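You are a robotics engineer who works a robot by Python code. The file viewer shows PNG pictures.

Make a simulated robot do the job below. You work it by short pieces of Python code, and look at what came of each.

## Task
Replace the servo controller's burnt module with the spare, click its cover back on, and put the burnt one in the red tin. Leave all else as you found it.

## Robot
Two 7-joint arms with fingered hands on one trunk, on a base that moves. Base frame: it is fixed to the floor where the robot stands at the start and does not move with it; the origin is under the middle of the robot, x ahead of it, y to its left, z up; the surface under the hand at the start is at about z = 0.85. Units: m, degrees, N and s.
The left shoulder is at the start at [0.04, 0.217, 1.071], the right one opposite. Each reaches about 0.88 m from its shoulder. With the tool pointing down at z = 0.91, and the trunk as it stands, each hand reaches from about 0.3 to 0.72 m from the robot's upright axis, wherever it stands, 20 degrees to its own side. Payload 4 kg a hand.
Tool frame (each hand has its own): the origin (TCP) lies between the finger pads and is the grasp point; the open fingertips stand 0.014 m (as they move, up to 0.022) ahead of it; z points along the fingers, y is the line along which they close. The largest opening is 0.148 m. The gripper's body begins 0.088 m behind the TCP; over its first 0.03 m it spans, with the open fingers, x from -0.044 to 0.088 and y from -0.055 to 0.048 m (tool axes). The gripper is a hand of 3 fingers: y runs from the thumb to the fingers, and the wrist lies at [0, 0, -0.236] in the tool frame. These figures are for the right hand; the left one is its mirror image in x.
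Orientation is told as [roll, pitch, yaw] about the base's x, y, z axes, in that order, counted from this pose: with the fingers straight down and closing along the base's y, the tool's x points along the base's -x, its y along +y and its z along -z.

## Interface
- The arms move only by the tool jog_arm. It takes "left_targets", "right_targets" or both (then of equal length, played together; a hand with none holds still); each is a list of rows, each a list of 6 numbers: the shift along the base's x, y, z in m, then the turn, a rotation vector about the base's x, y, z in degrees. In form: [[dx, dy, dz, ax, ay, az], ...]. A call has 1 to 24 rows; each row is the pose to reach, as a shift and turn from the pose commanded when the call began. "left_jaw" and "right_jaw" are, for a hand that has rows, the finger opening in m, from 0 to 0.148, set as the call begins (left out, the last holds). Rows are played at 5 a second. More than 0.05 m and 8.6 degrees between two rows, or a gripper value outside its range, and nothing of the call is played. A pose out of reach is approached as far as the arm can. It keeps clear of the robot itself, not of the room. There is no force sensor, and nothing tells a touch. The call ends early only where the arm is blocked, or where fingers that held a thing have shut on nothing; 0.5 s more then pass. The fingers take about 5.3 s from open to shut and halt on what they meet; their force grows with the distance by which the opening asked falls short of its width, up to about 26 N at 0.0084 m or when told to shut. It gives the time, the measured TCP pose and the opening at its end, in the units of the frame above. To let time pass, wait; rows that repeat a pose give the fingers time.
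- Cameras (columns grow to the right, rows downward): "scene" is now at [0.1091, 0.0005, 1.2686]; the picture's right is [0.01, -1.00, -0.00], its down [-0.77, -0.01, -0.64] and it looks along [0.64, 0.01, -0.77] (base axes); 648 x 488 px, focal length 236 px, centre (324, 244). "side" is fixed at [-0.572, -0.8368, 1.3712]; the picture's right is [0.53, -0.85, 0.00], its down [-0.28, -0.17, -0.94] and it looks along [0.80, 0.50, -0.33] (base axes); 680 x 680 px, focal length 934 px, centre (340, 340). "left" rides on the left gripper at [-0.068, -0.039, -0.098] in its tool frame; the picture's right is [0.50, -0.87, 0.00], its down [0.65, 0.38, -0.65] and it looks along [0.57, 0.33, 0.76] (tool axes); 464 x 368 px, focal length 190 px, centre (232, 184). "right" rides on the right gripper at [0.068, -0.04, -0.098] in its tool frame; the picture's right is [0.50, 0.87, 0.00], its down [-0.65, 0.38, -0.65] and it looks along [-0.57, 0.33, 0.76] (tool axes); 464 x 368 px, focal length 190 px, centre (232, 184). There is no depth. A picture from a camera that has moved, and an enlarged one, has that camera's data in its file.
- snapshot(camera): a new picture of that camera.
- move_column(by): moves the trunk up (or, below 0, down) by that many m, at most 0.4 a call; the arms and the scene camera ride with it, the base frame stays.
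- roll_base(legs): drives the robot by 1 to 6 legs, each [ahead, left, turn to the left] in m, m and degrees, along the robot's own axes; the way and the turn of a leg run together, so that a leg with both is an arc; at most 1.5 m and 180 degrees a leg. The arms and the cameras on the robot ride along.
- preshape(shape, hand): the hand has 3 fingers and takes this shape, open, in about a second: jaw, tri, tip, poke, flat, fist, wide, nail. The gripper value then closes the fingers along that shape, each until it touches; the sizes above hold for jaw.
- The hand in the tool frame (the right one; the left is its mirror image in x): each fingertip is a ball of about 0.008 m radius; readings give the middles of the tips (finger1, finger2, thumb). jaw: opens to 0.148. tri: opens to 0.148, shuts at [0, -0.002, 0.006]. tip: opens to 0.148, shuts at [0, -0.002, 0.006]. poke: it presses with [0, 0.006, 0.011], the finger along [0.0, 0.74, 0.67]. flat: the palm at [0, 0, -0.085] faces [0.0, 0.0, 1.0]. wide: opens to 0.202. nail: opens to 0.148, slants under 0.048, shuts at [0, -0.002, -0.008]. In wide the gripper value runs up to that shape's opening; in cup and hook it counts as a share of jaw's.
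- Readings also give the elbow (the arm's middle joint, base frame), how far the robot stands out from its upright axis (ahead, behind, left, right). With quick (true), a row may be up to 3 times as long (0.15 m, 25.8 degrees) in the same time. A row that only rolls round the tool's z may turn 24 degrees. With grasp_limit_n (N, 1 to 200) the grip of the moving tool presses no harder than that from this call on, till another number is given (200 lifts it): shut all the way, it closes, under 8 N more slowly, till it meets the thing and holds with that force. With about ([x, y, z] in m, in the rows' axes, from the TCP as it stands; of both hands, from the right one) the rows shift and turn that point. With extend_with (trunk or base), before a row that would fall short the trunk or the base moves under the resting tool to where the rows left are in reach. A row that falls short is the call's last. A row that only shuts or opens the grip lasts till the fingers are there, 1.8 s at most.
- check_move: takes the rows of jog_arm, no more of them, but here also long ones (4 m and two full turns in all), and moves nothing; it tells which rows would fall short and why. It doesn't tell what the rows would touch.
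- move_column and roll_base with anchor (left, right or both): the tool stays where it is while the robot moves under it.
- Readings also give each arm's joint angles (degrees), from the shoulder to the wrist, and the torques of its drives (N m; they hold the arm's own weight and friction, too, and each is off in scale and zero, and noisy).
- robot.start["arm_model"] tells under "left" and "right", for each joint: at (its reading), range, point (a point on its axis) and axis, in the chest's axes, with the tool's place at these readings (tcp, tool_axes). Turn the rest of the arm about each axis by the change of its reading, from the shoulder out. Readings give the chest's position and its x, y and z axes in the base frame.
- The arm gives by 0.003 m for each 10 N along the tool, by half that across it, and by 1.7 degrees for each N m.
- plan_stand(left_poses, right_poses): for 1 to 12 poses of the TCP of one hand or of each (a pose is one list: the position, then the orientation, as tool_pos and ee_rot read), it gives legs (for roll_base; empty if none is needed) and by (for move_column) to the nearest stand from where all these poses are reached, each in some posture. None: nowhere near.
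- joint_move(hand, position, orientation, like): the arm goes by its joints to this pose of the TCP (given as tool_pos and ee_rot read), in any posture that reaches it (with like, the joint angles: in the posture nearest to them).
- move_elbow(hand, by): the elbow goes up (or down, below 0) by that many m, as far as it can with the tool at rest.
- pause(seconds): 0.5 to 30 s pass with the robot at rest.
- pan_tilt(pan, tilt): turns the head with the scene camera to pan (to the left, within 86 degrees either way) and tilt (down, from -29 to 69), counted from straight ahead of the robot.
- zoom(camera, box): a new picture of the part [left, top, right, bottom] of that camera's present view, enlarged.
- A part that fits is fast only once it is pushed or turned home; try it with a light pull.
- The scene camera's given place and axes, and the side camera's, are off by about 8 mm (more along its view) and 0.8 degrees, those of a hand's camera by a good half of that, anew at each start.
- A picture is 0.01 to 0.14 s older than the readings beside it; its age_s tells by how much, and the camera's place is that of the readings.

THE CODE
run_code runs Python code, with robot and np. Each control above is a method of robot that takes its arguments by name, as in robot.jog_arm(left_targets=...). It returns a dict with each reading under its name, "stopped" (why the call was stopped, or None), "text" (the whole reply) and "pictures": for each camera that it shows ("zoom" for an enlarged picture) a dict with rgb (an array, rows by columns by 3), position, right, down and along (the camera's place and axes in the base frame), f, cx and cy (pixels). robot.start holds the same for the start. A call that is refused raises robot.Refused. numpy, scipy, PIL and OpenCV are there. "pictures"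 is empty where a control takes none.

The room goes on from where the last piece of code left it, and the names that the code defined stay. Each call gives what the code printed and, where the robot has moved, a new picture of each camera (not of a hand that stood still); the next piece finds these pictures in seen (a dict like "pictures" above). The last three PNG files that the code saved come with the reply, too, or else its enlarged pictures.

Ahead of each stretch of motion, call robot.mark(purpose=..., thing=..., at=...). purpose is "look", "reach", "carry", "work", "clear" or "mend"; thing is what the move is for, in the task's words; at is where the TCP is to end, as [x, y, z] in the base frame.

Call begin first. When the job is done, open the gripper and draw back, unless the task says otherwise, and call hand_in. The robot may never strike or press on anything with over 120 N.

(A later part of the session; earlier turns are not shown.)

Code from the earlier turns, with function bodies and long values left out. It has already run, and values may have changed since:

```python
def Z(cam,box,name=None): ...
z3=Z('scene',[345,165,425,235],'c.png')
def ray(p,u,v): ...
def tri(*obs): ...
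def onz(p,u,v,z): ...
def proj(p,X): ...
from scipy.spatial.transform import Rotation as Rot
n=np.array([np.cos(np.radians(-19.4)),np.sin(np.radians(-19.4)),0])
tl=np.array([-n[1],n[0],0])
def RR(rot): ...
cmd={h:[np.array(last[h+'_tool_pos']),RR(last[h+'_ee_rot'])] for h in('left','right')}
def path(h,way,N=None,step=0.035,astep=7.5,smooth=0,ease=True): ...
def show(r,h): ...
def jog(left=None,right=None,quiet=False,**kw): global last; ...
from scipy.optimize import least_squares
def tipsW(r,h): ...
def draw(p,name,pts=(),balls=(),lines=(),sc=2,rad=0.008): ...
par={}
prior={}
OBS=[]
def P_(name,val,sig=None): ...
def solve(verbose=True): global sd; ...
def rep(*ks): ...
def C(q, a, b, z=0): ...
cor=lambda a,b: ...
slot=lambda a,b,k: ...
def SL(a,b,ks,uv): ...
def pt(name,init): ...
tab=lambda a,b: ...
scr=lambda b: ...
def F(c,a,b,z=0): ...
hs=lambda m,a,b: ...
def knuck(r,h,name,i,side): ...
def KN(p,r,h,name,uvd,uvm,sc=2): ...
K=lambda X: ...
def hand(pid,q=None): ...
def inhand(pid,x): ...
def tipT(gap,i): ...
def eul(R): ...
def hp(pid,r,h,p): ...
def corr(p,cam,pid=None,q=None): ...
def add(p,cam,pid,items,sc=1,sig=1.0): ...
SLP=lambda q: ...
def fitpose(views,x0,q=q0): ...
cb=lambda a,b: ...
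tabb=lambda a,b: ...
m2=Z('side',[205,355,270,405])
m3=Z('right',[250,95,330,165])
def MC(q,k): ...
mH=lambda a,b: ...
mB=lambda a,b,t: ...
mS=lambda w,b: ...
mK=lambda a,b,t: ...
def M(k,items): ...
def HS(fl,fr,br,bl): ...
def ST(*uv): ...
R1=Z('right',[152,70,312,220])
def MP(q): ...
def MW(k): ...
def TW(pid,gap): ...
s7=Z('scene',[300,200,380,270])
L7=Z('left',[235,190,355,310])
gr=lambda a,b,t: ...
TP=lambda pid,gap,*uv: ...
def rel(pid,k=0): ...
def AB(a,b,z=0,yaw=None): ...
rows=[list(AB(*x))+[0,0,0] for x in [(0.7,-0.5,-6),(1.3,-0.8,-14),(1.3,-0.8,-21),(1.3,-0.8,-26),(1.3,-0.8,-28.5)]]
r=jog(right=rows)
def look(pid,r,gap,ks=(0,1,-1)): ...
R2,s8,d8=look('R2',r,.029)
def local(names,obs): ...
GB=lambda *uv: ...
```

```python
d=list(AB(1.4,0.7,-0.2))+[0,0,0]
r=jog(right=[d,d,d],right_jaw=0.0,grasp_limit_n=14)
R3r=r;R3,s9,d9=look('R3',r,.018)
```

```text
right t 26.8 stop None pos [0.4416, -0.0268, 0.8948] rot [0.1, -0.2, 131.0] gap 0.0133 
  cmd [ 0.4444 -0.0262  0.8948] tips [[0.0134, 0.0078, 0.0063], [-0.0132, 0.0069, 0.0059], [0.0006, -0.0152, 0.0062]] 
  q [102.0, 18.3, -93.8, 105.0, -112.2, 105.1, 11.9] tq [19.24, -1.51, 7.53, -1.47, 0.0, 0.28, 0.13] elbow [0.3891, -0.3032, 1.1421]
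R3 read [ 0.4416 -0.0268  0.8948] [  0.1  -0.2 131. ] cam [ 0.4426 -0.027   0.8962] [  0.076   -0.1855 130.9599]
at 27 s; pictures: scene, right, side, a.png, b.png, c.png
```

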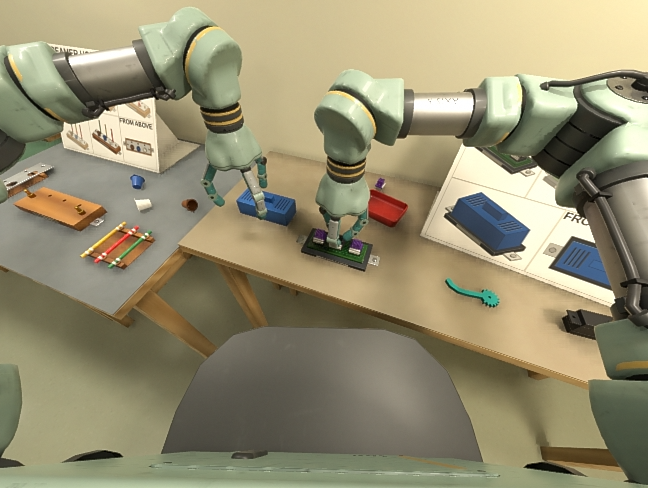

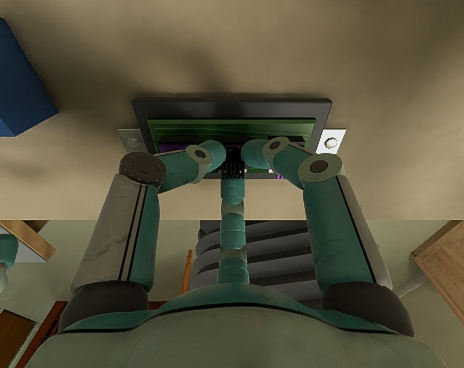

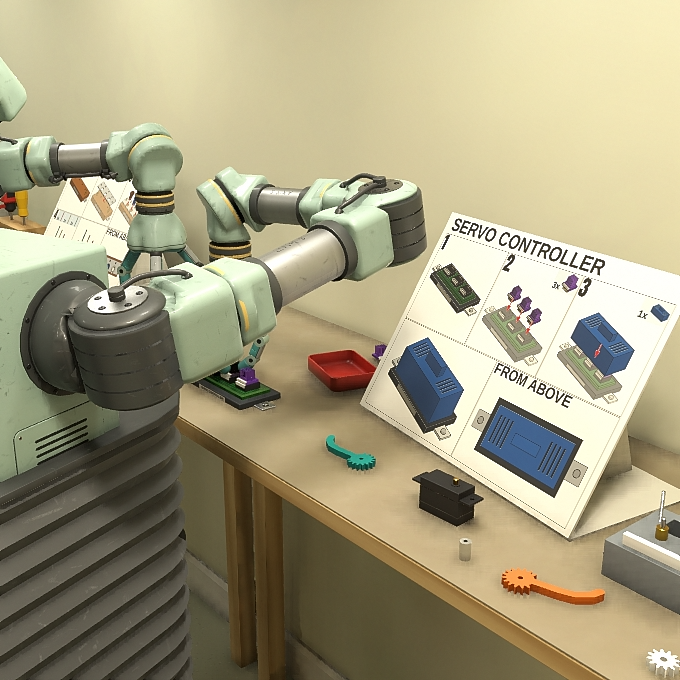

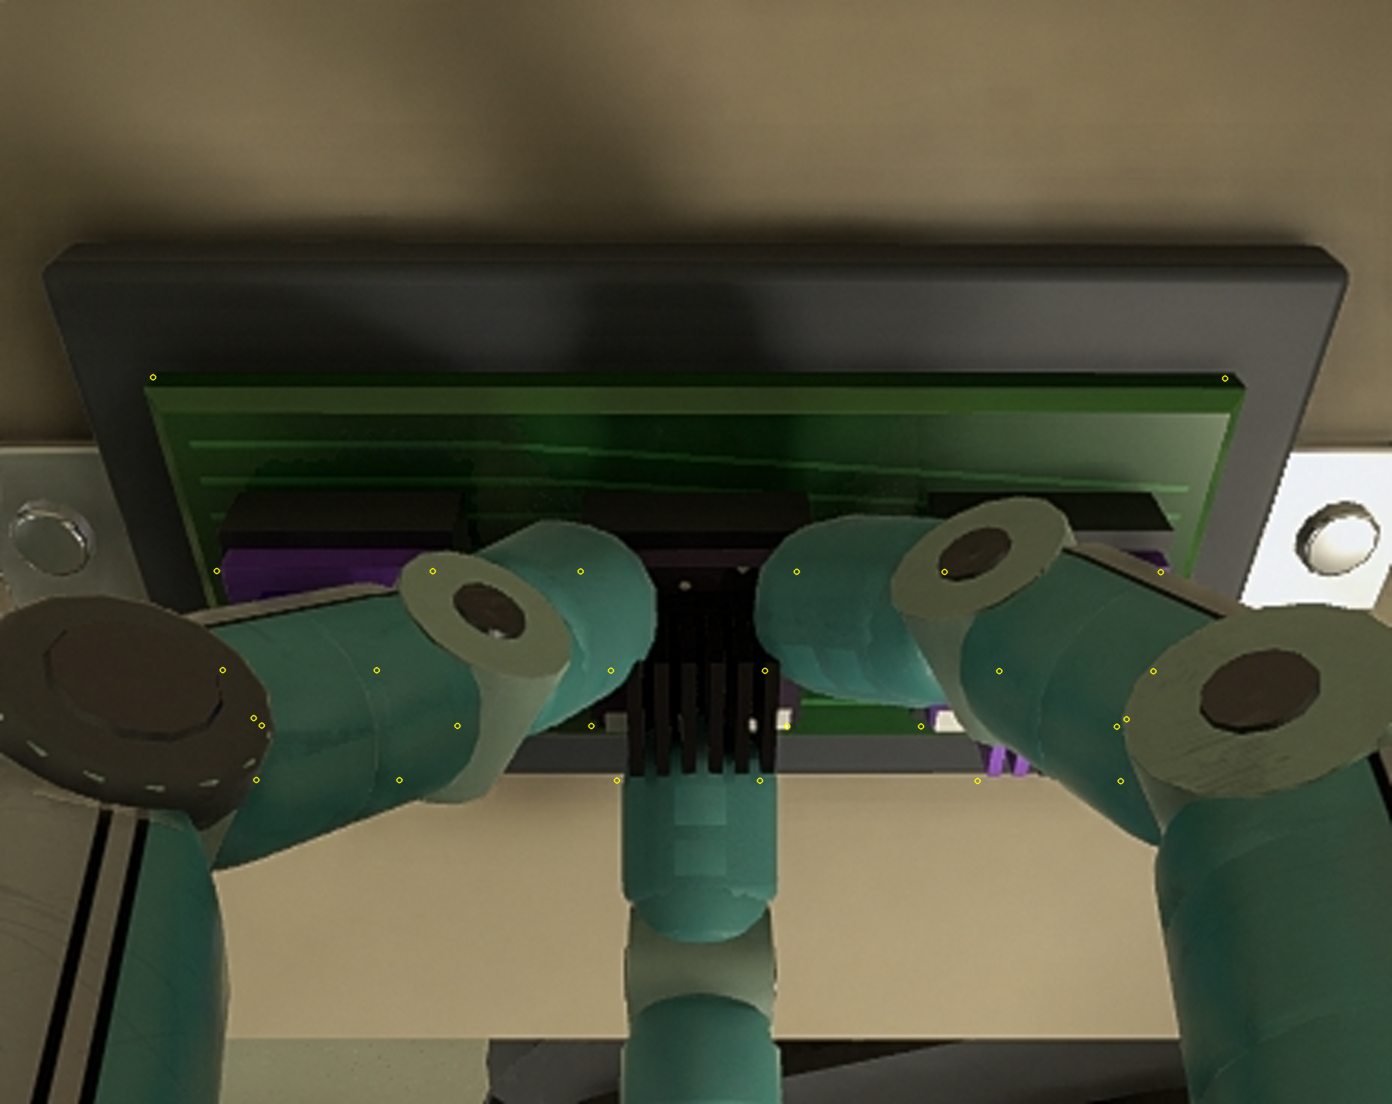

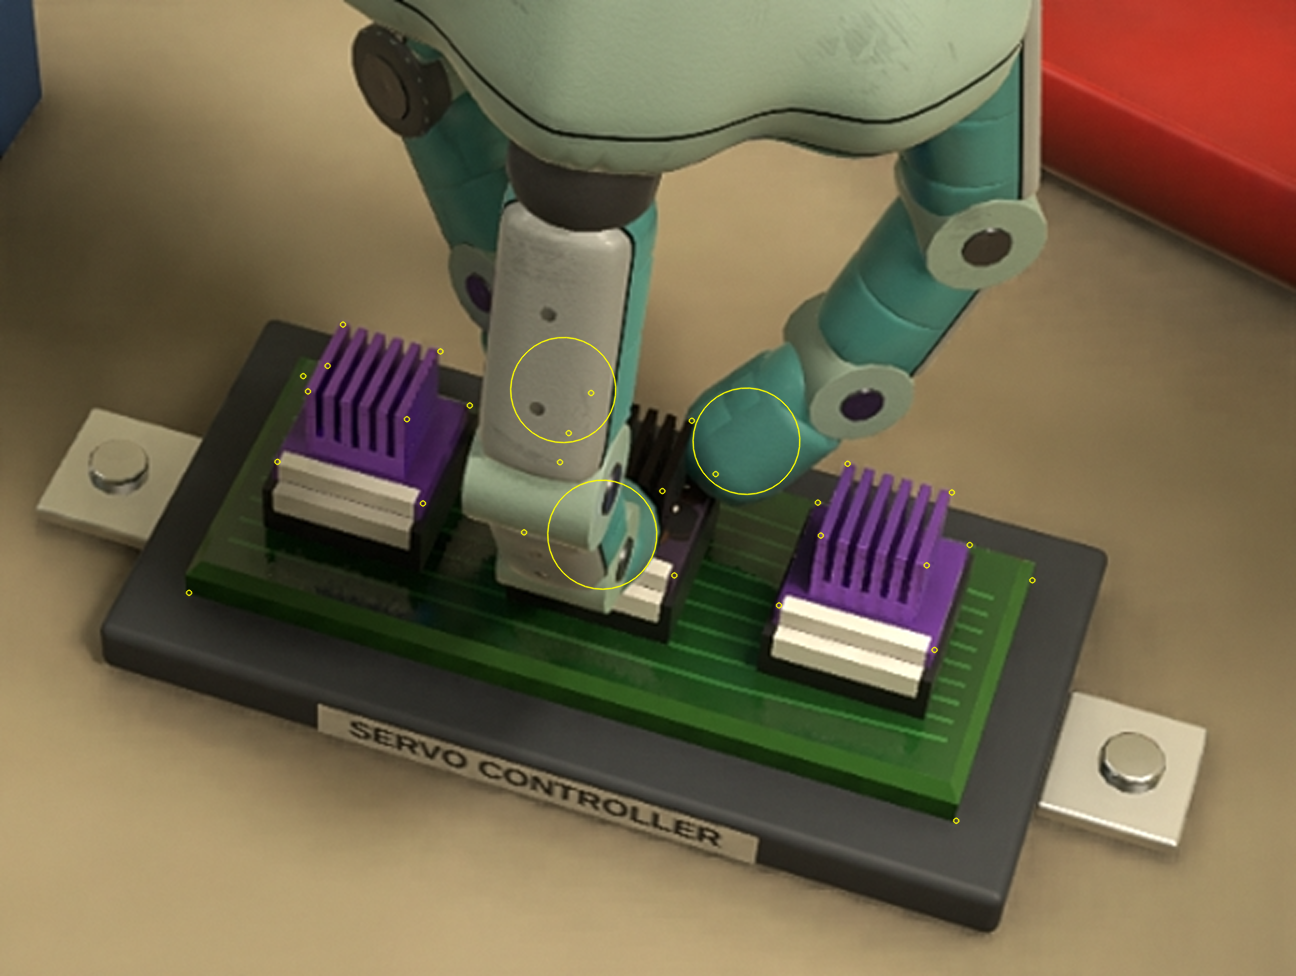

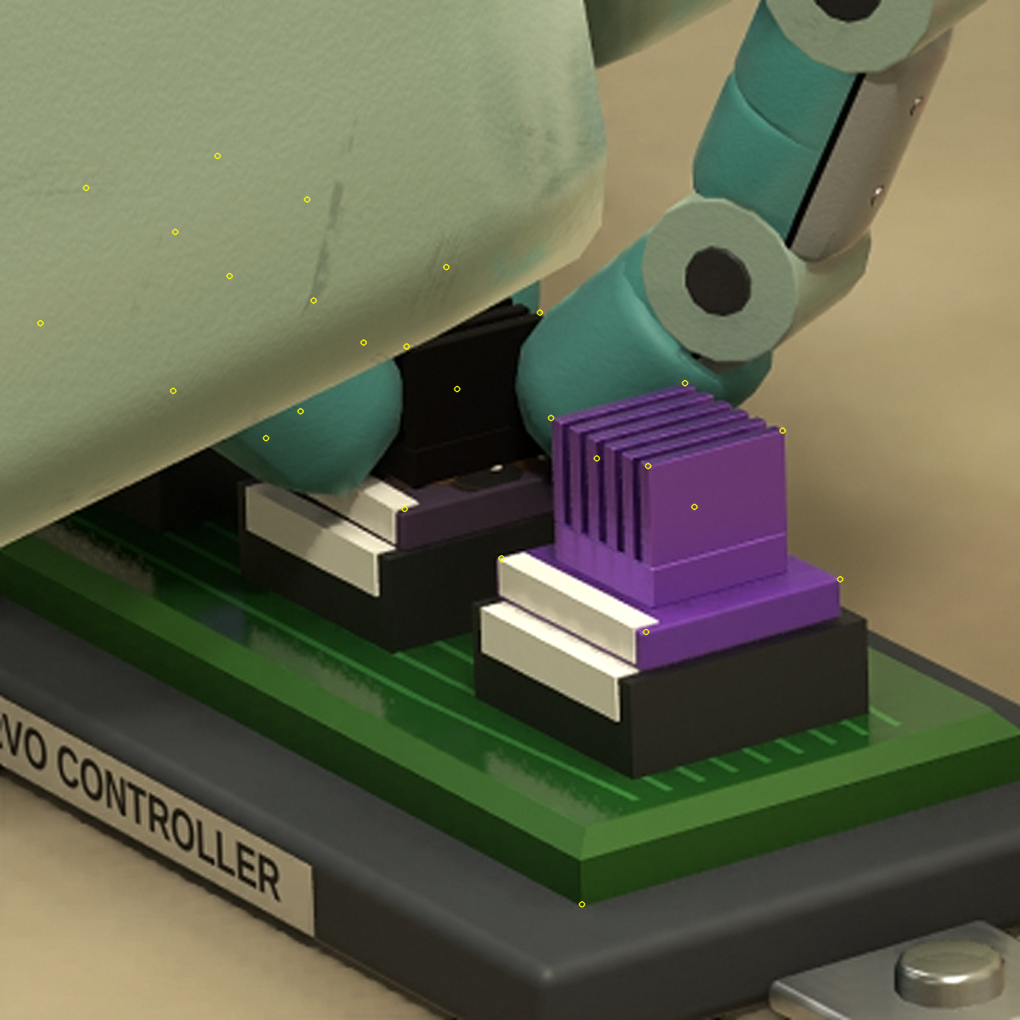

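```python
add(R3,'right','R3',GB((157,372),(145,386),(1234,372),(1246,387))+M(-1,[(mK(1,1,0),(929,492)),(mK(1,-1,0),(1152,492)),(mK(1,-1,1),(1174,530))]),3,0.7)
local(['n_R3'],OBS[-1:]);print(hand('R3')[0],rel('R3'))
modcmd=[cmd['right'][0].copy(),cmd['right'][1].copy()]
robot.mark(purpose='work',thing='burnt module',at=(cmd['right'][0]+[0,0,0.036]).tolist())
r=jog(right=[[0,0,z,0,0,0] for z in (0.002,0.004,0.007,0.010,0.014,0.02,0.028,0.036)])
R4r=r;R4,s10,d10=look('R4',r,.018)
```

```text
rms 0.48 max 1.4 sd [0.0001 0.0001 0.0002 0.1116 0.1184 0.0826]
[ 0.4417 -0.0259  0.8953] (array([ 1.9794, -0.4312,  0.59  ]), array([  0.0836,  -0.2046, 149.7904]))
right t 29.1 stop None pos [0.4414, -0.0252, 0.9315] rot [0.0, -0.3, 130.9] gap 0.0137 
  cmd [ 0.4444 -0.0262  0.9308] tips [[0.0123, 0.0069, 0.0057], [-0.0132, 0.0069, 0.0059], [0.0006, -0.0152, 0.0062]] 
  q [105.9, 18.1, -92.4, 103.3, -109.3, 107.8, 9.3] tq [19.3, -1.54, 7.99, -1.92, 0.01, 0.17, 0.09] elbow [0.3825, -0.3001, 1.1664]
R4 read [ 0.4414 -0.0252  0.9315] [  0.   -0.3 130.9] cam [ 0.4439 -0.0258  0.9322] [  0.0528  -0.3015 131.0386]
at 29 s; pictures: scene, right, side, a.png, b.png, c.png
```

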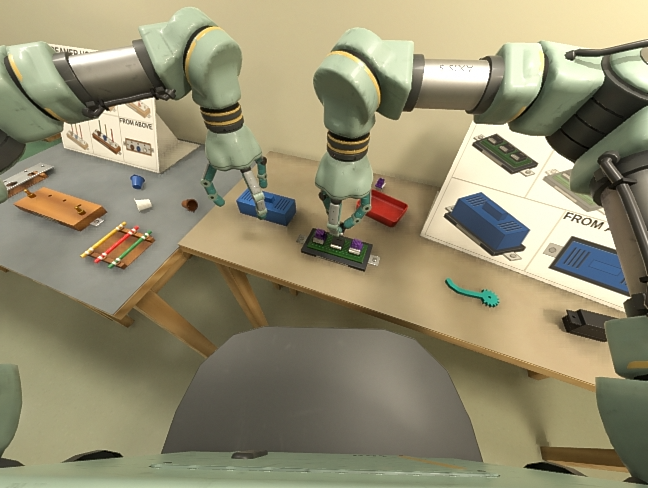

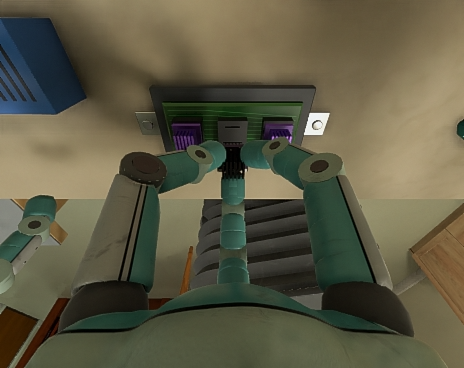

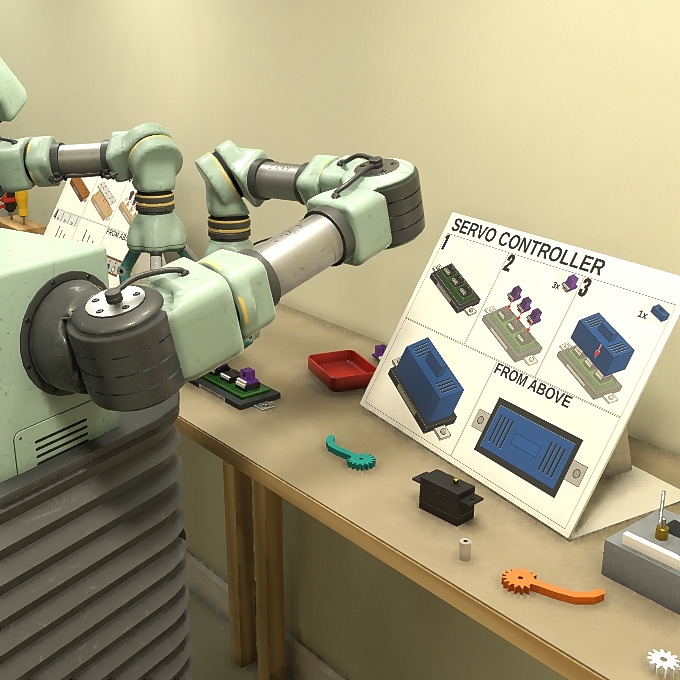

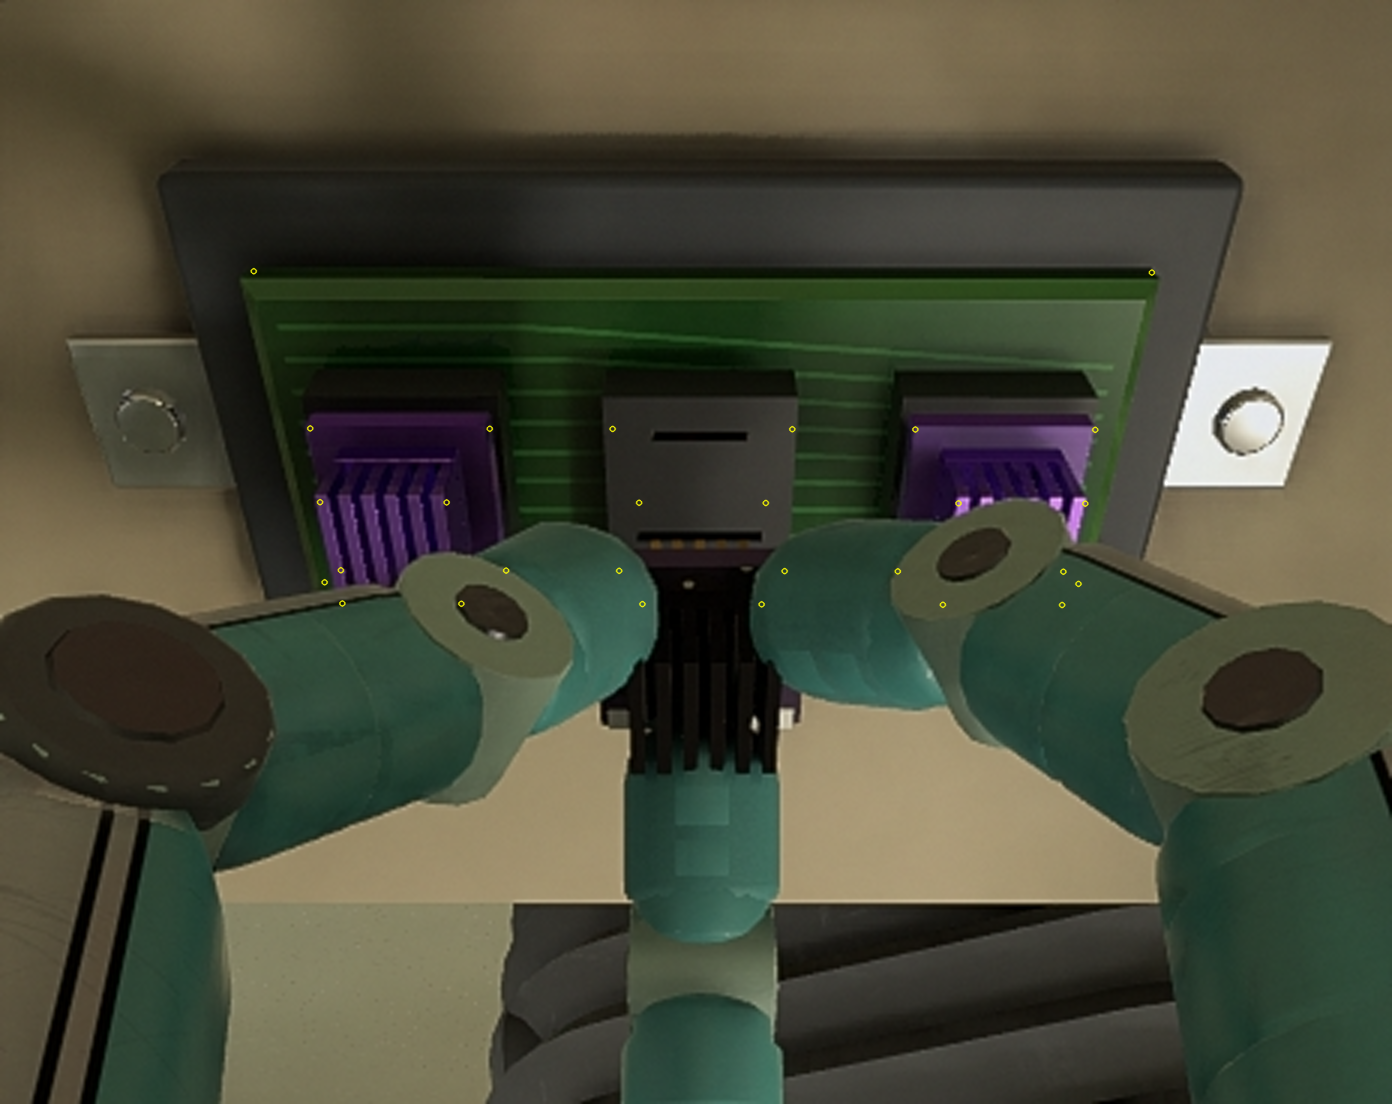

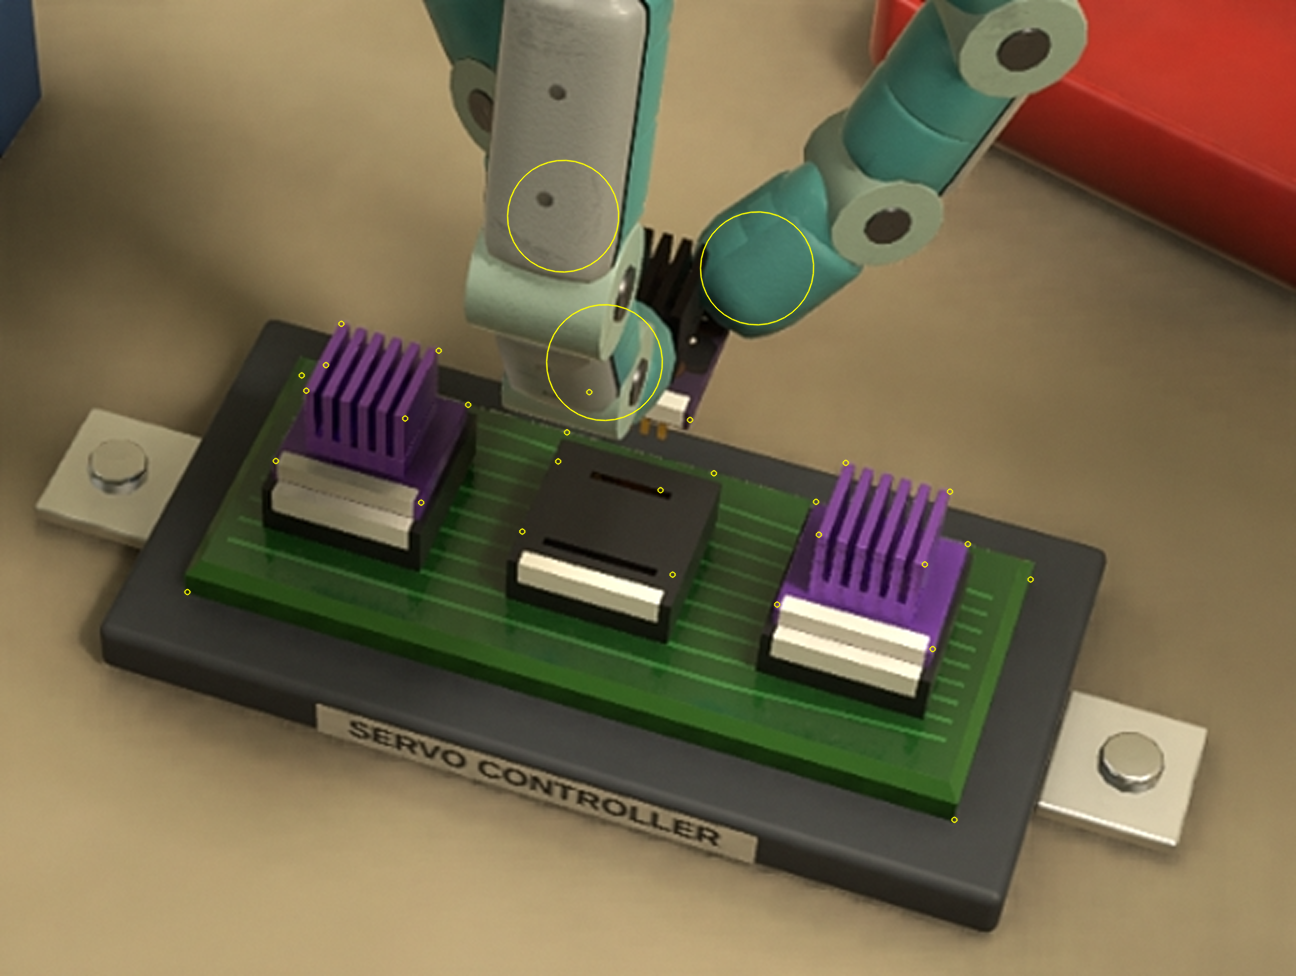

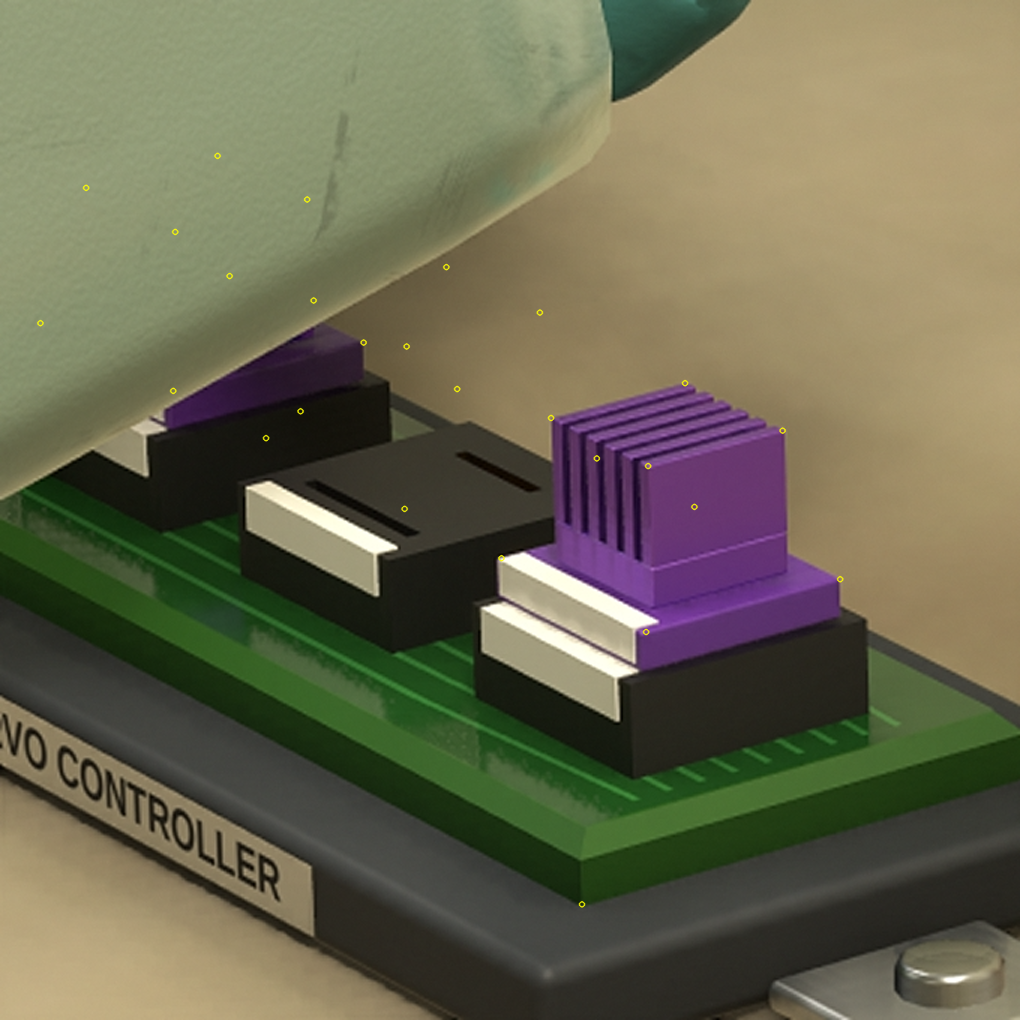

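```python
add(R4,'right','R4',GB((249,268),(241,279),(1151,269),(1158,280))+M(-1,[(mK(1,1,0),(895,371)),(mK(1,-1,0),(1083,372)),(mK(1,-1,1),(1099,397)),(mB(1,-1,1),(1092,426)),(mB(1,1,1),(912,425))])+M(0,[(mK(1,-1,1),(797,397)),(mK(1,1,1),(603,396))])+[(tab(1,1),(67,340)),(tab(-1,1),(113,486)),(tab(1,-1),(1332,343)),(tab(-1,-1),(1285,487))],3,0.7)
local(['n_R4'],OBS[-1:]);print(hand('R4')[0],rel('R4'))
p=corr(R4,'right','R4');mc=MC(par,0)
toM=lambda X:Rot.from_euler('z',-mc[3],degrees=True).apply(X-mc[:3])*1000
print('slots',[toM(onz(p,(u+.5)/3,(v+.5)/3,mc[2]-0.018)) for u,v in [(652,432),(747,441),(637,532),(762,540)]])
R4z=Z('right',[192,125,272,190]);draw(R4z,'a.png',sc=2)
sc_=corr(robot.snapshot(camera='scene')['pictures']['scene'],'scene')
print('teal tip',onz(sc_,446,281,0.855),'poster',onz(sc_,420,236,0.851))
TIN=np.array([onz(corr(z3,'scene','S0'),u,v,0.871) for u,v in [(222,160),(492,278),(394,408),(116,272)]]);print(TIN,TIN.mean(0))
park=0.445*n-0.04*tl+[0,0,0.876];print(park)
```

```text
rms 0.51 max 1.2 sd [0.0002 0.0001 0.0002 0.0957 0.1111 0.0647]
[ 0.4421 -0.0256  0.9316] (array([ 2.2115, -0.025 , 36.8299]), array([  0.0533,  -0.2877, 149.8027]))
slots [array([  8.0528,   6.3984, -18.    ]), array([  6.7937,  -6.4621, -18.    ]), array([ -6.995,   8.885, -18.   ]), array([ -8.2366,  -9.0418, -18.    ])]
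teal tip [ 0.3644 -0.2404  0.855 ] poster [ 0.4868 -0.2192  0.851 ]
[[ 0.6388 -0.1169  0.871 ]
 [ 0.5734 -0.2072  0.871 ]
 [ 0.5064 -0.1604  0.871 ]
 [ 0.5719 -0.0717  0.871 ]] [ 0.5726 -0.139   0.871 ]
[ 0.4064 -0.1855  0.876 ]
at 29 s; pictures: a.png
```

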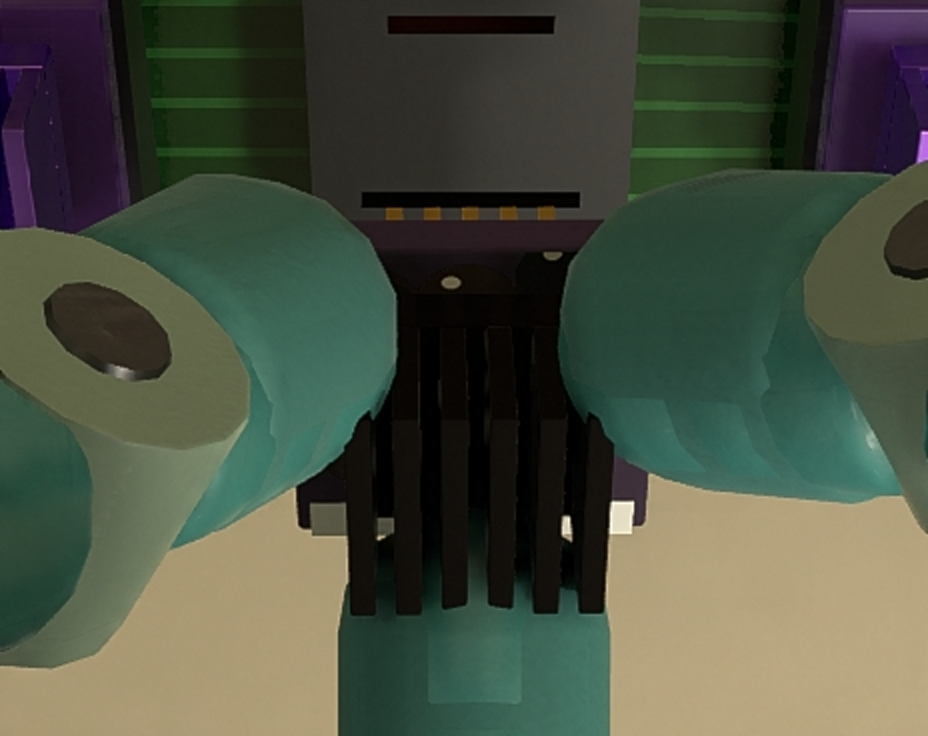

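```python
park=np.array([0.410,-0.186,0.8760])
robot.mark(purpose='carry',thing='burnt module',at=park.tolist())
rows=path('right',[([0.4165,-0.156,0.934],None),(park+[0,0,0.03],None),(park+[0,0,0.005],None)],N=10,smooth=2)
rows=np.vstack([rows,rows[-1]-[0,0,.003,0,0,0],rows[-1]-[0,0,.005,0,0,0]])
print(rows[:,:3]+cmd['right'][0])
r=jog(right=rows)
R5r=r;R5=Z('right',[192,125,272,190]);hp('R5',r,'right',R5);draw(R5,'a.png',sc=1.5)
def ZA(cam,X,w,pid=None):
    p=robot.snapshot(camera=cam)['pictures'][cam];u,v=proj(corr(p,cam,pid),X);H,W=p['rgb'].shape[:2];h=w*H/W
    u=np.clip(u,w/2,W-w/2);v=np.clip(v,h/2,H-h/2)
    return Z(cam,[int(u-w/2),int(v-h/2),int(u+w/2),int(v+h/2)])
d11=ZA('side',park,70);draw(d11,'b.png',sc=1.5)
```

```text
[[ 0.4422 -0.0367  0.931 ]
 [ 0.4376 -0.0579  0.9316]
 [ 0.4331 -0.079   0.9321]
 [ 0.4285 -0.1002  0.9326]
 [ 0.424  -0.1213  0.932 ]
 [ 0.4194 -0.1424  0.9303]
 [ 0.415  -0.1628  0.9251]
 [ 0.4116 -0.1788  0.9116]
 [ 0.41   -0.186   0.8918]
 [ 0.41   -0.186   0.881 ]
 [ 0.41   -0.186   0.878 ]
 [ 0.41   -0.186   0.876 ]]
right t 32.4 stop None pos [0.4082, -0.186, 0.8766] rot [0.0, -0.3, 131.0] gap 0.0137 
  cmd [ 0.41  -0.186  0.876] tips [[0.0123, 0.0069, 0.0057], [-0.0132, 0.0069, 0.0059], [0.0006, -0.0152, 0.0062]] 
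  q [102.0, 44.5, -96.5, 122.8, -115.0, 105.1, 3.4] tq [15.31, -3.57, 7.67, -1.01, -0.08, 0.04, 0.17] elbow [0.316, -0.449, 1.1259]
R5 read [ 0.4082 -0.186   0.8766] [  0.   -0.3 131. ] cam [ 0.4102 -0.1855  0.8774] [ -0.1067  -0.3262 131.0571]
at 32 s; pictures: scene, right, side, a.png, b.png
```

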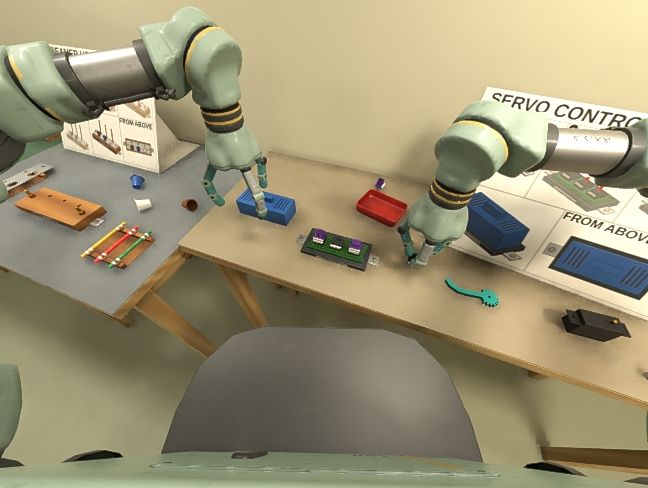

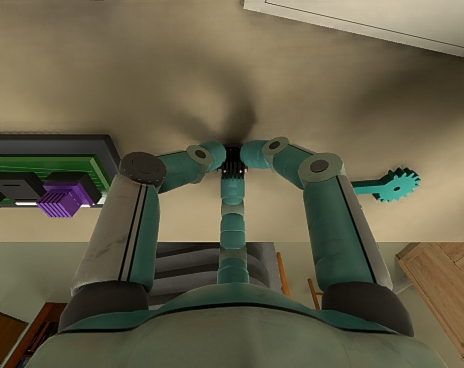

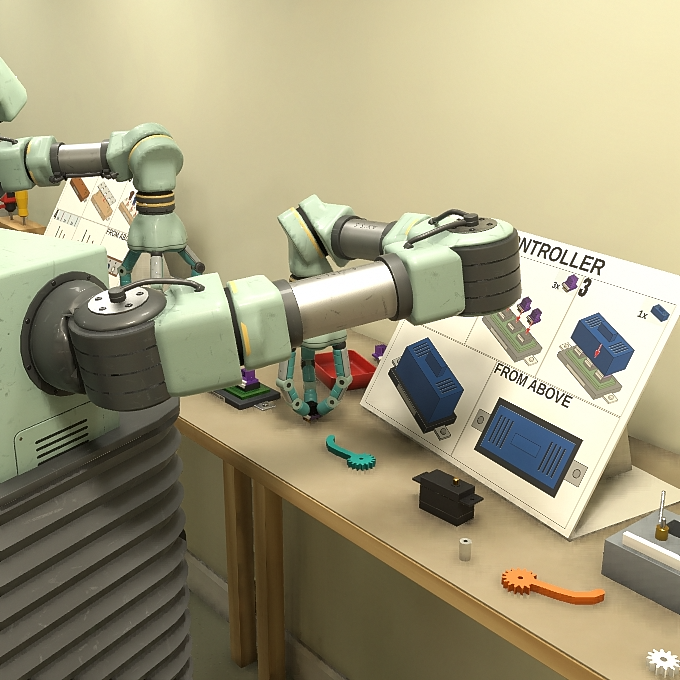

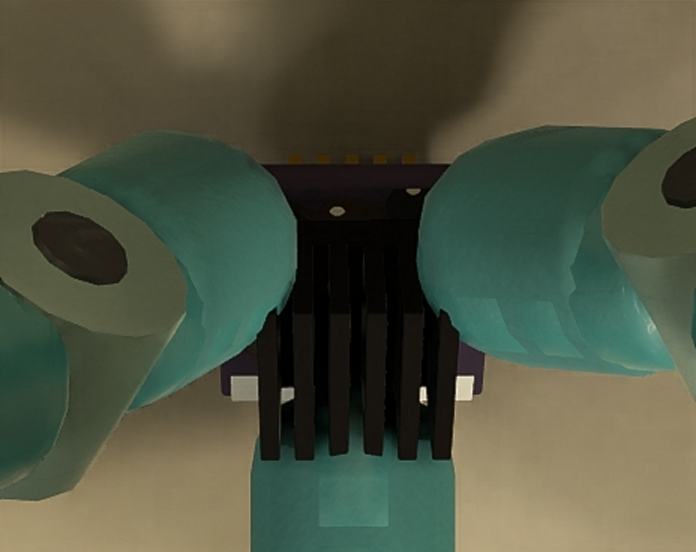

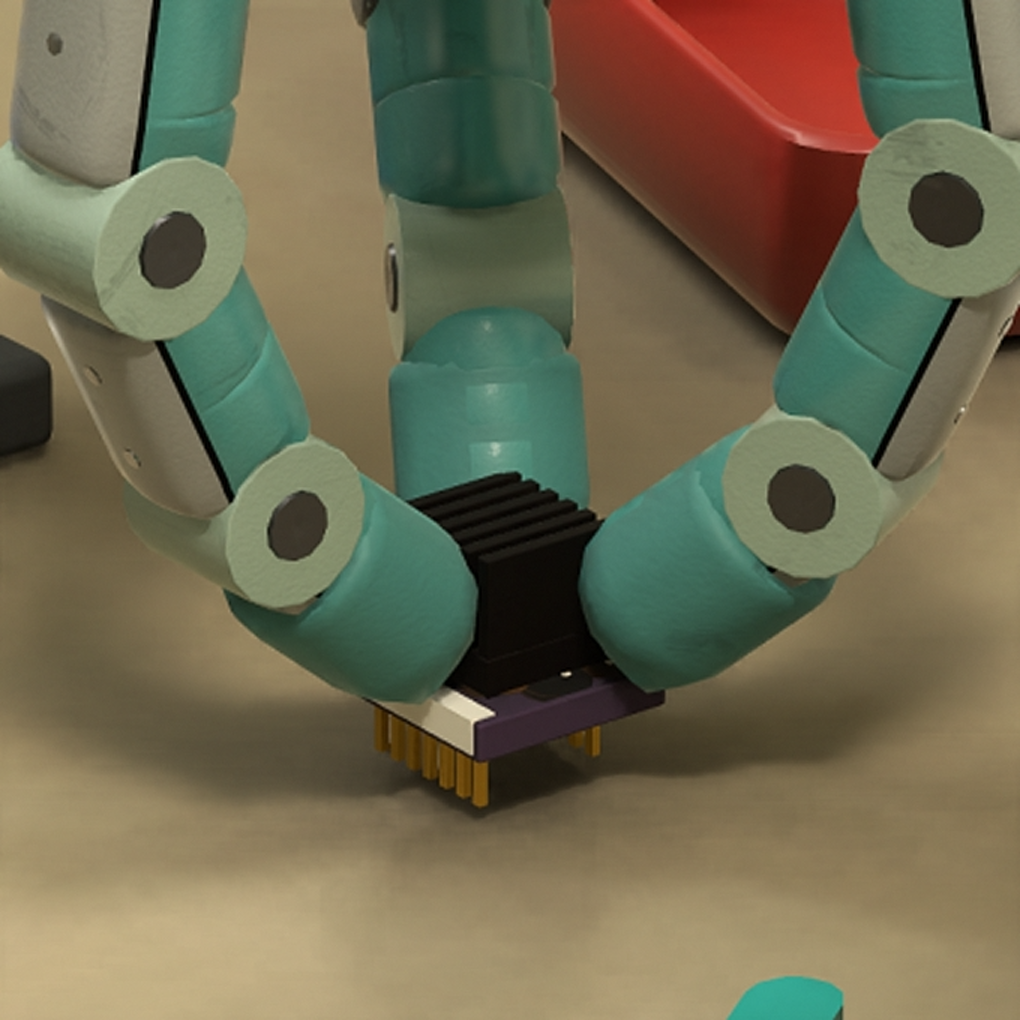

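```python
robot.mark(purpose='clear',thing='burnt module',at=(park+[0,0,0.03]).tolist())
d=[0,0,-0.001,0,0,0]
r=jog(right=[d,d],right_jaw=0.029)
parkcmd=[cmd['right'][0].copy(),cmd['right'][1].copy()]
R6r=r;R6=Z('right',[192,125,272,190]);hp('R6',r,'right',R6)
sp=par['sp'].copy();gS=F(sp,0.0021,0,0.0006);yS=sp[3]+149.9
assert r['right_finger_gap']>0.025
rows=path('right',[(park+[0,0,0.04],None),([0.47,-0.15,0.935],150),([0.60,-0.135,0.935],200),(gS+[0,0,0.045],yS),(gS+[0,0,0.028],yS)],N=17,smooth=2)
print(np.c_[rows[:,:3]+cmd['right'][0],rows[:,5]+131]);c=robot.check_move(right_targets=rows.tolist())['text'];print(c)
assert c.startswith('every row')
robot.mark(purpose='reach',thing='spare module',at=gS.tolist())
r=jog(right=rows)
R7r=r;R7=Z('right',[192,105,272,190]);hp('R7',r,'right',R7);draw(corr(R7,'right','R7'),'a.png',pts=MW('sp'),sc=3)
s12=ZA('scene',gS+[0,0,0.01],70);draw(corr(s12,'scene'),'b.png',pts=MW('sp'),balls=TW('R7',.029))
d12=ZA('side',gS+[0,0,0.02],70);draw(corr(d12,'side','D0'),'c.png',pts=MW('sp'),balls=TW('R7',.029),sc=1.5)
```

```text
right t 33.4 stop None pos [0.4099, -0.1838, 0.8766] rot [0.0, -0.3, 131.0] gap 0.0303 
  cmd [ 0.41  -0.186  0.875] tips [[0.0189, 0.0117, 0.0048], [-0.0181, 0.011, 0.0043], [0.0, -0.021, 0.006]] 
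  q [101.9, 44.5, -96.5, 122.8, -115.0, 105.0, 3.5] tq [15.83, -2.42, 7.61, -0.9, -0.01, 0.11, 0.14] elbow [0.316, -0.449, 1.1259]
R6 read [ 0.4099 -0.1838  0.8766] [  0.   -0.3 131. ] cam [ 0.4091 -0.1843  0.8754] [  0.0229  -0.2736 131.128 ]
[[  0.41    -0.186    0.8883 131.    ]
 [  0.4167  -0.182    0.9124 133.0961]
 [  0.4345  -0.1713   0.9238 138.7123]
 [  0.4521  -0.1617   0.9287 144.3936]
 [  0.4685  -0.1554   0.9316 150.075 ]
 [  0.4842  -0.1512   0.9332 155.7563]
 [  0.4995  -0.1478   0.9342 161.4377]
 [  0.5147  -0.1451   0.9348 167.119 ]
 [  0.5295  -0.1431   0.935  172.8004]
 [  0.5443  -0.1414   0.935  178.4817]
 [  0.56    -0.14     0.9347 184.163 ]
 [  0.5764  -0.1388   0.9343 189.8444]
 [  0.595   -0.1382   0.9331 195.5257]
 [  0.6171  -0.1387   0.931  201.2071]
 [  0.6426  -0.1419   0.9267 205.3095]
 [  0.6665  -0.1457   0.9169 208.3405]
 [  0.6688  -0.1461   0.9046 208.6417]]
every row is in reach
right fingertips at the last pose, as now bent (base frame): [[0.689, -0.146, 0.901], [0.656, -0.165, 0.901], [0.657, -0.127, 0.9]]
right t 38.3 stop None pos [0.6656, -0.145, 0.9056] rot [-0.1, -0.4, -151.4] gap 0.0303 
  cmd [ 0.6688 -0.1461  0.9046] tips [[0.0189, 0.0117, 0.0048], [-0.0181, 0.011, 0.0043], [-0.0006, -0.0229, 0.0056]] 
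  q [102.5, 7.8, -111.5, 35.3, -101.5, 108.4, -128.4] tq [24.29, -0.99, 4.37, -2.18, 0.05, 0.05, 0.17] elbow [0.3996, -0.2365, 1.1389]
R7 read [ 0.6656 -0.145   0.9056] [  -0.1   -0.4 -151.4] cam [ 0.6681 -0.1453  0.9068] [  -0.1001   -0.3475 -151.5214]
at 38 s; pictures: scene, right, side, a.png, b.png, c.png
```

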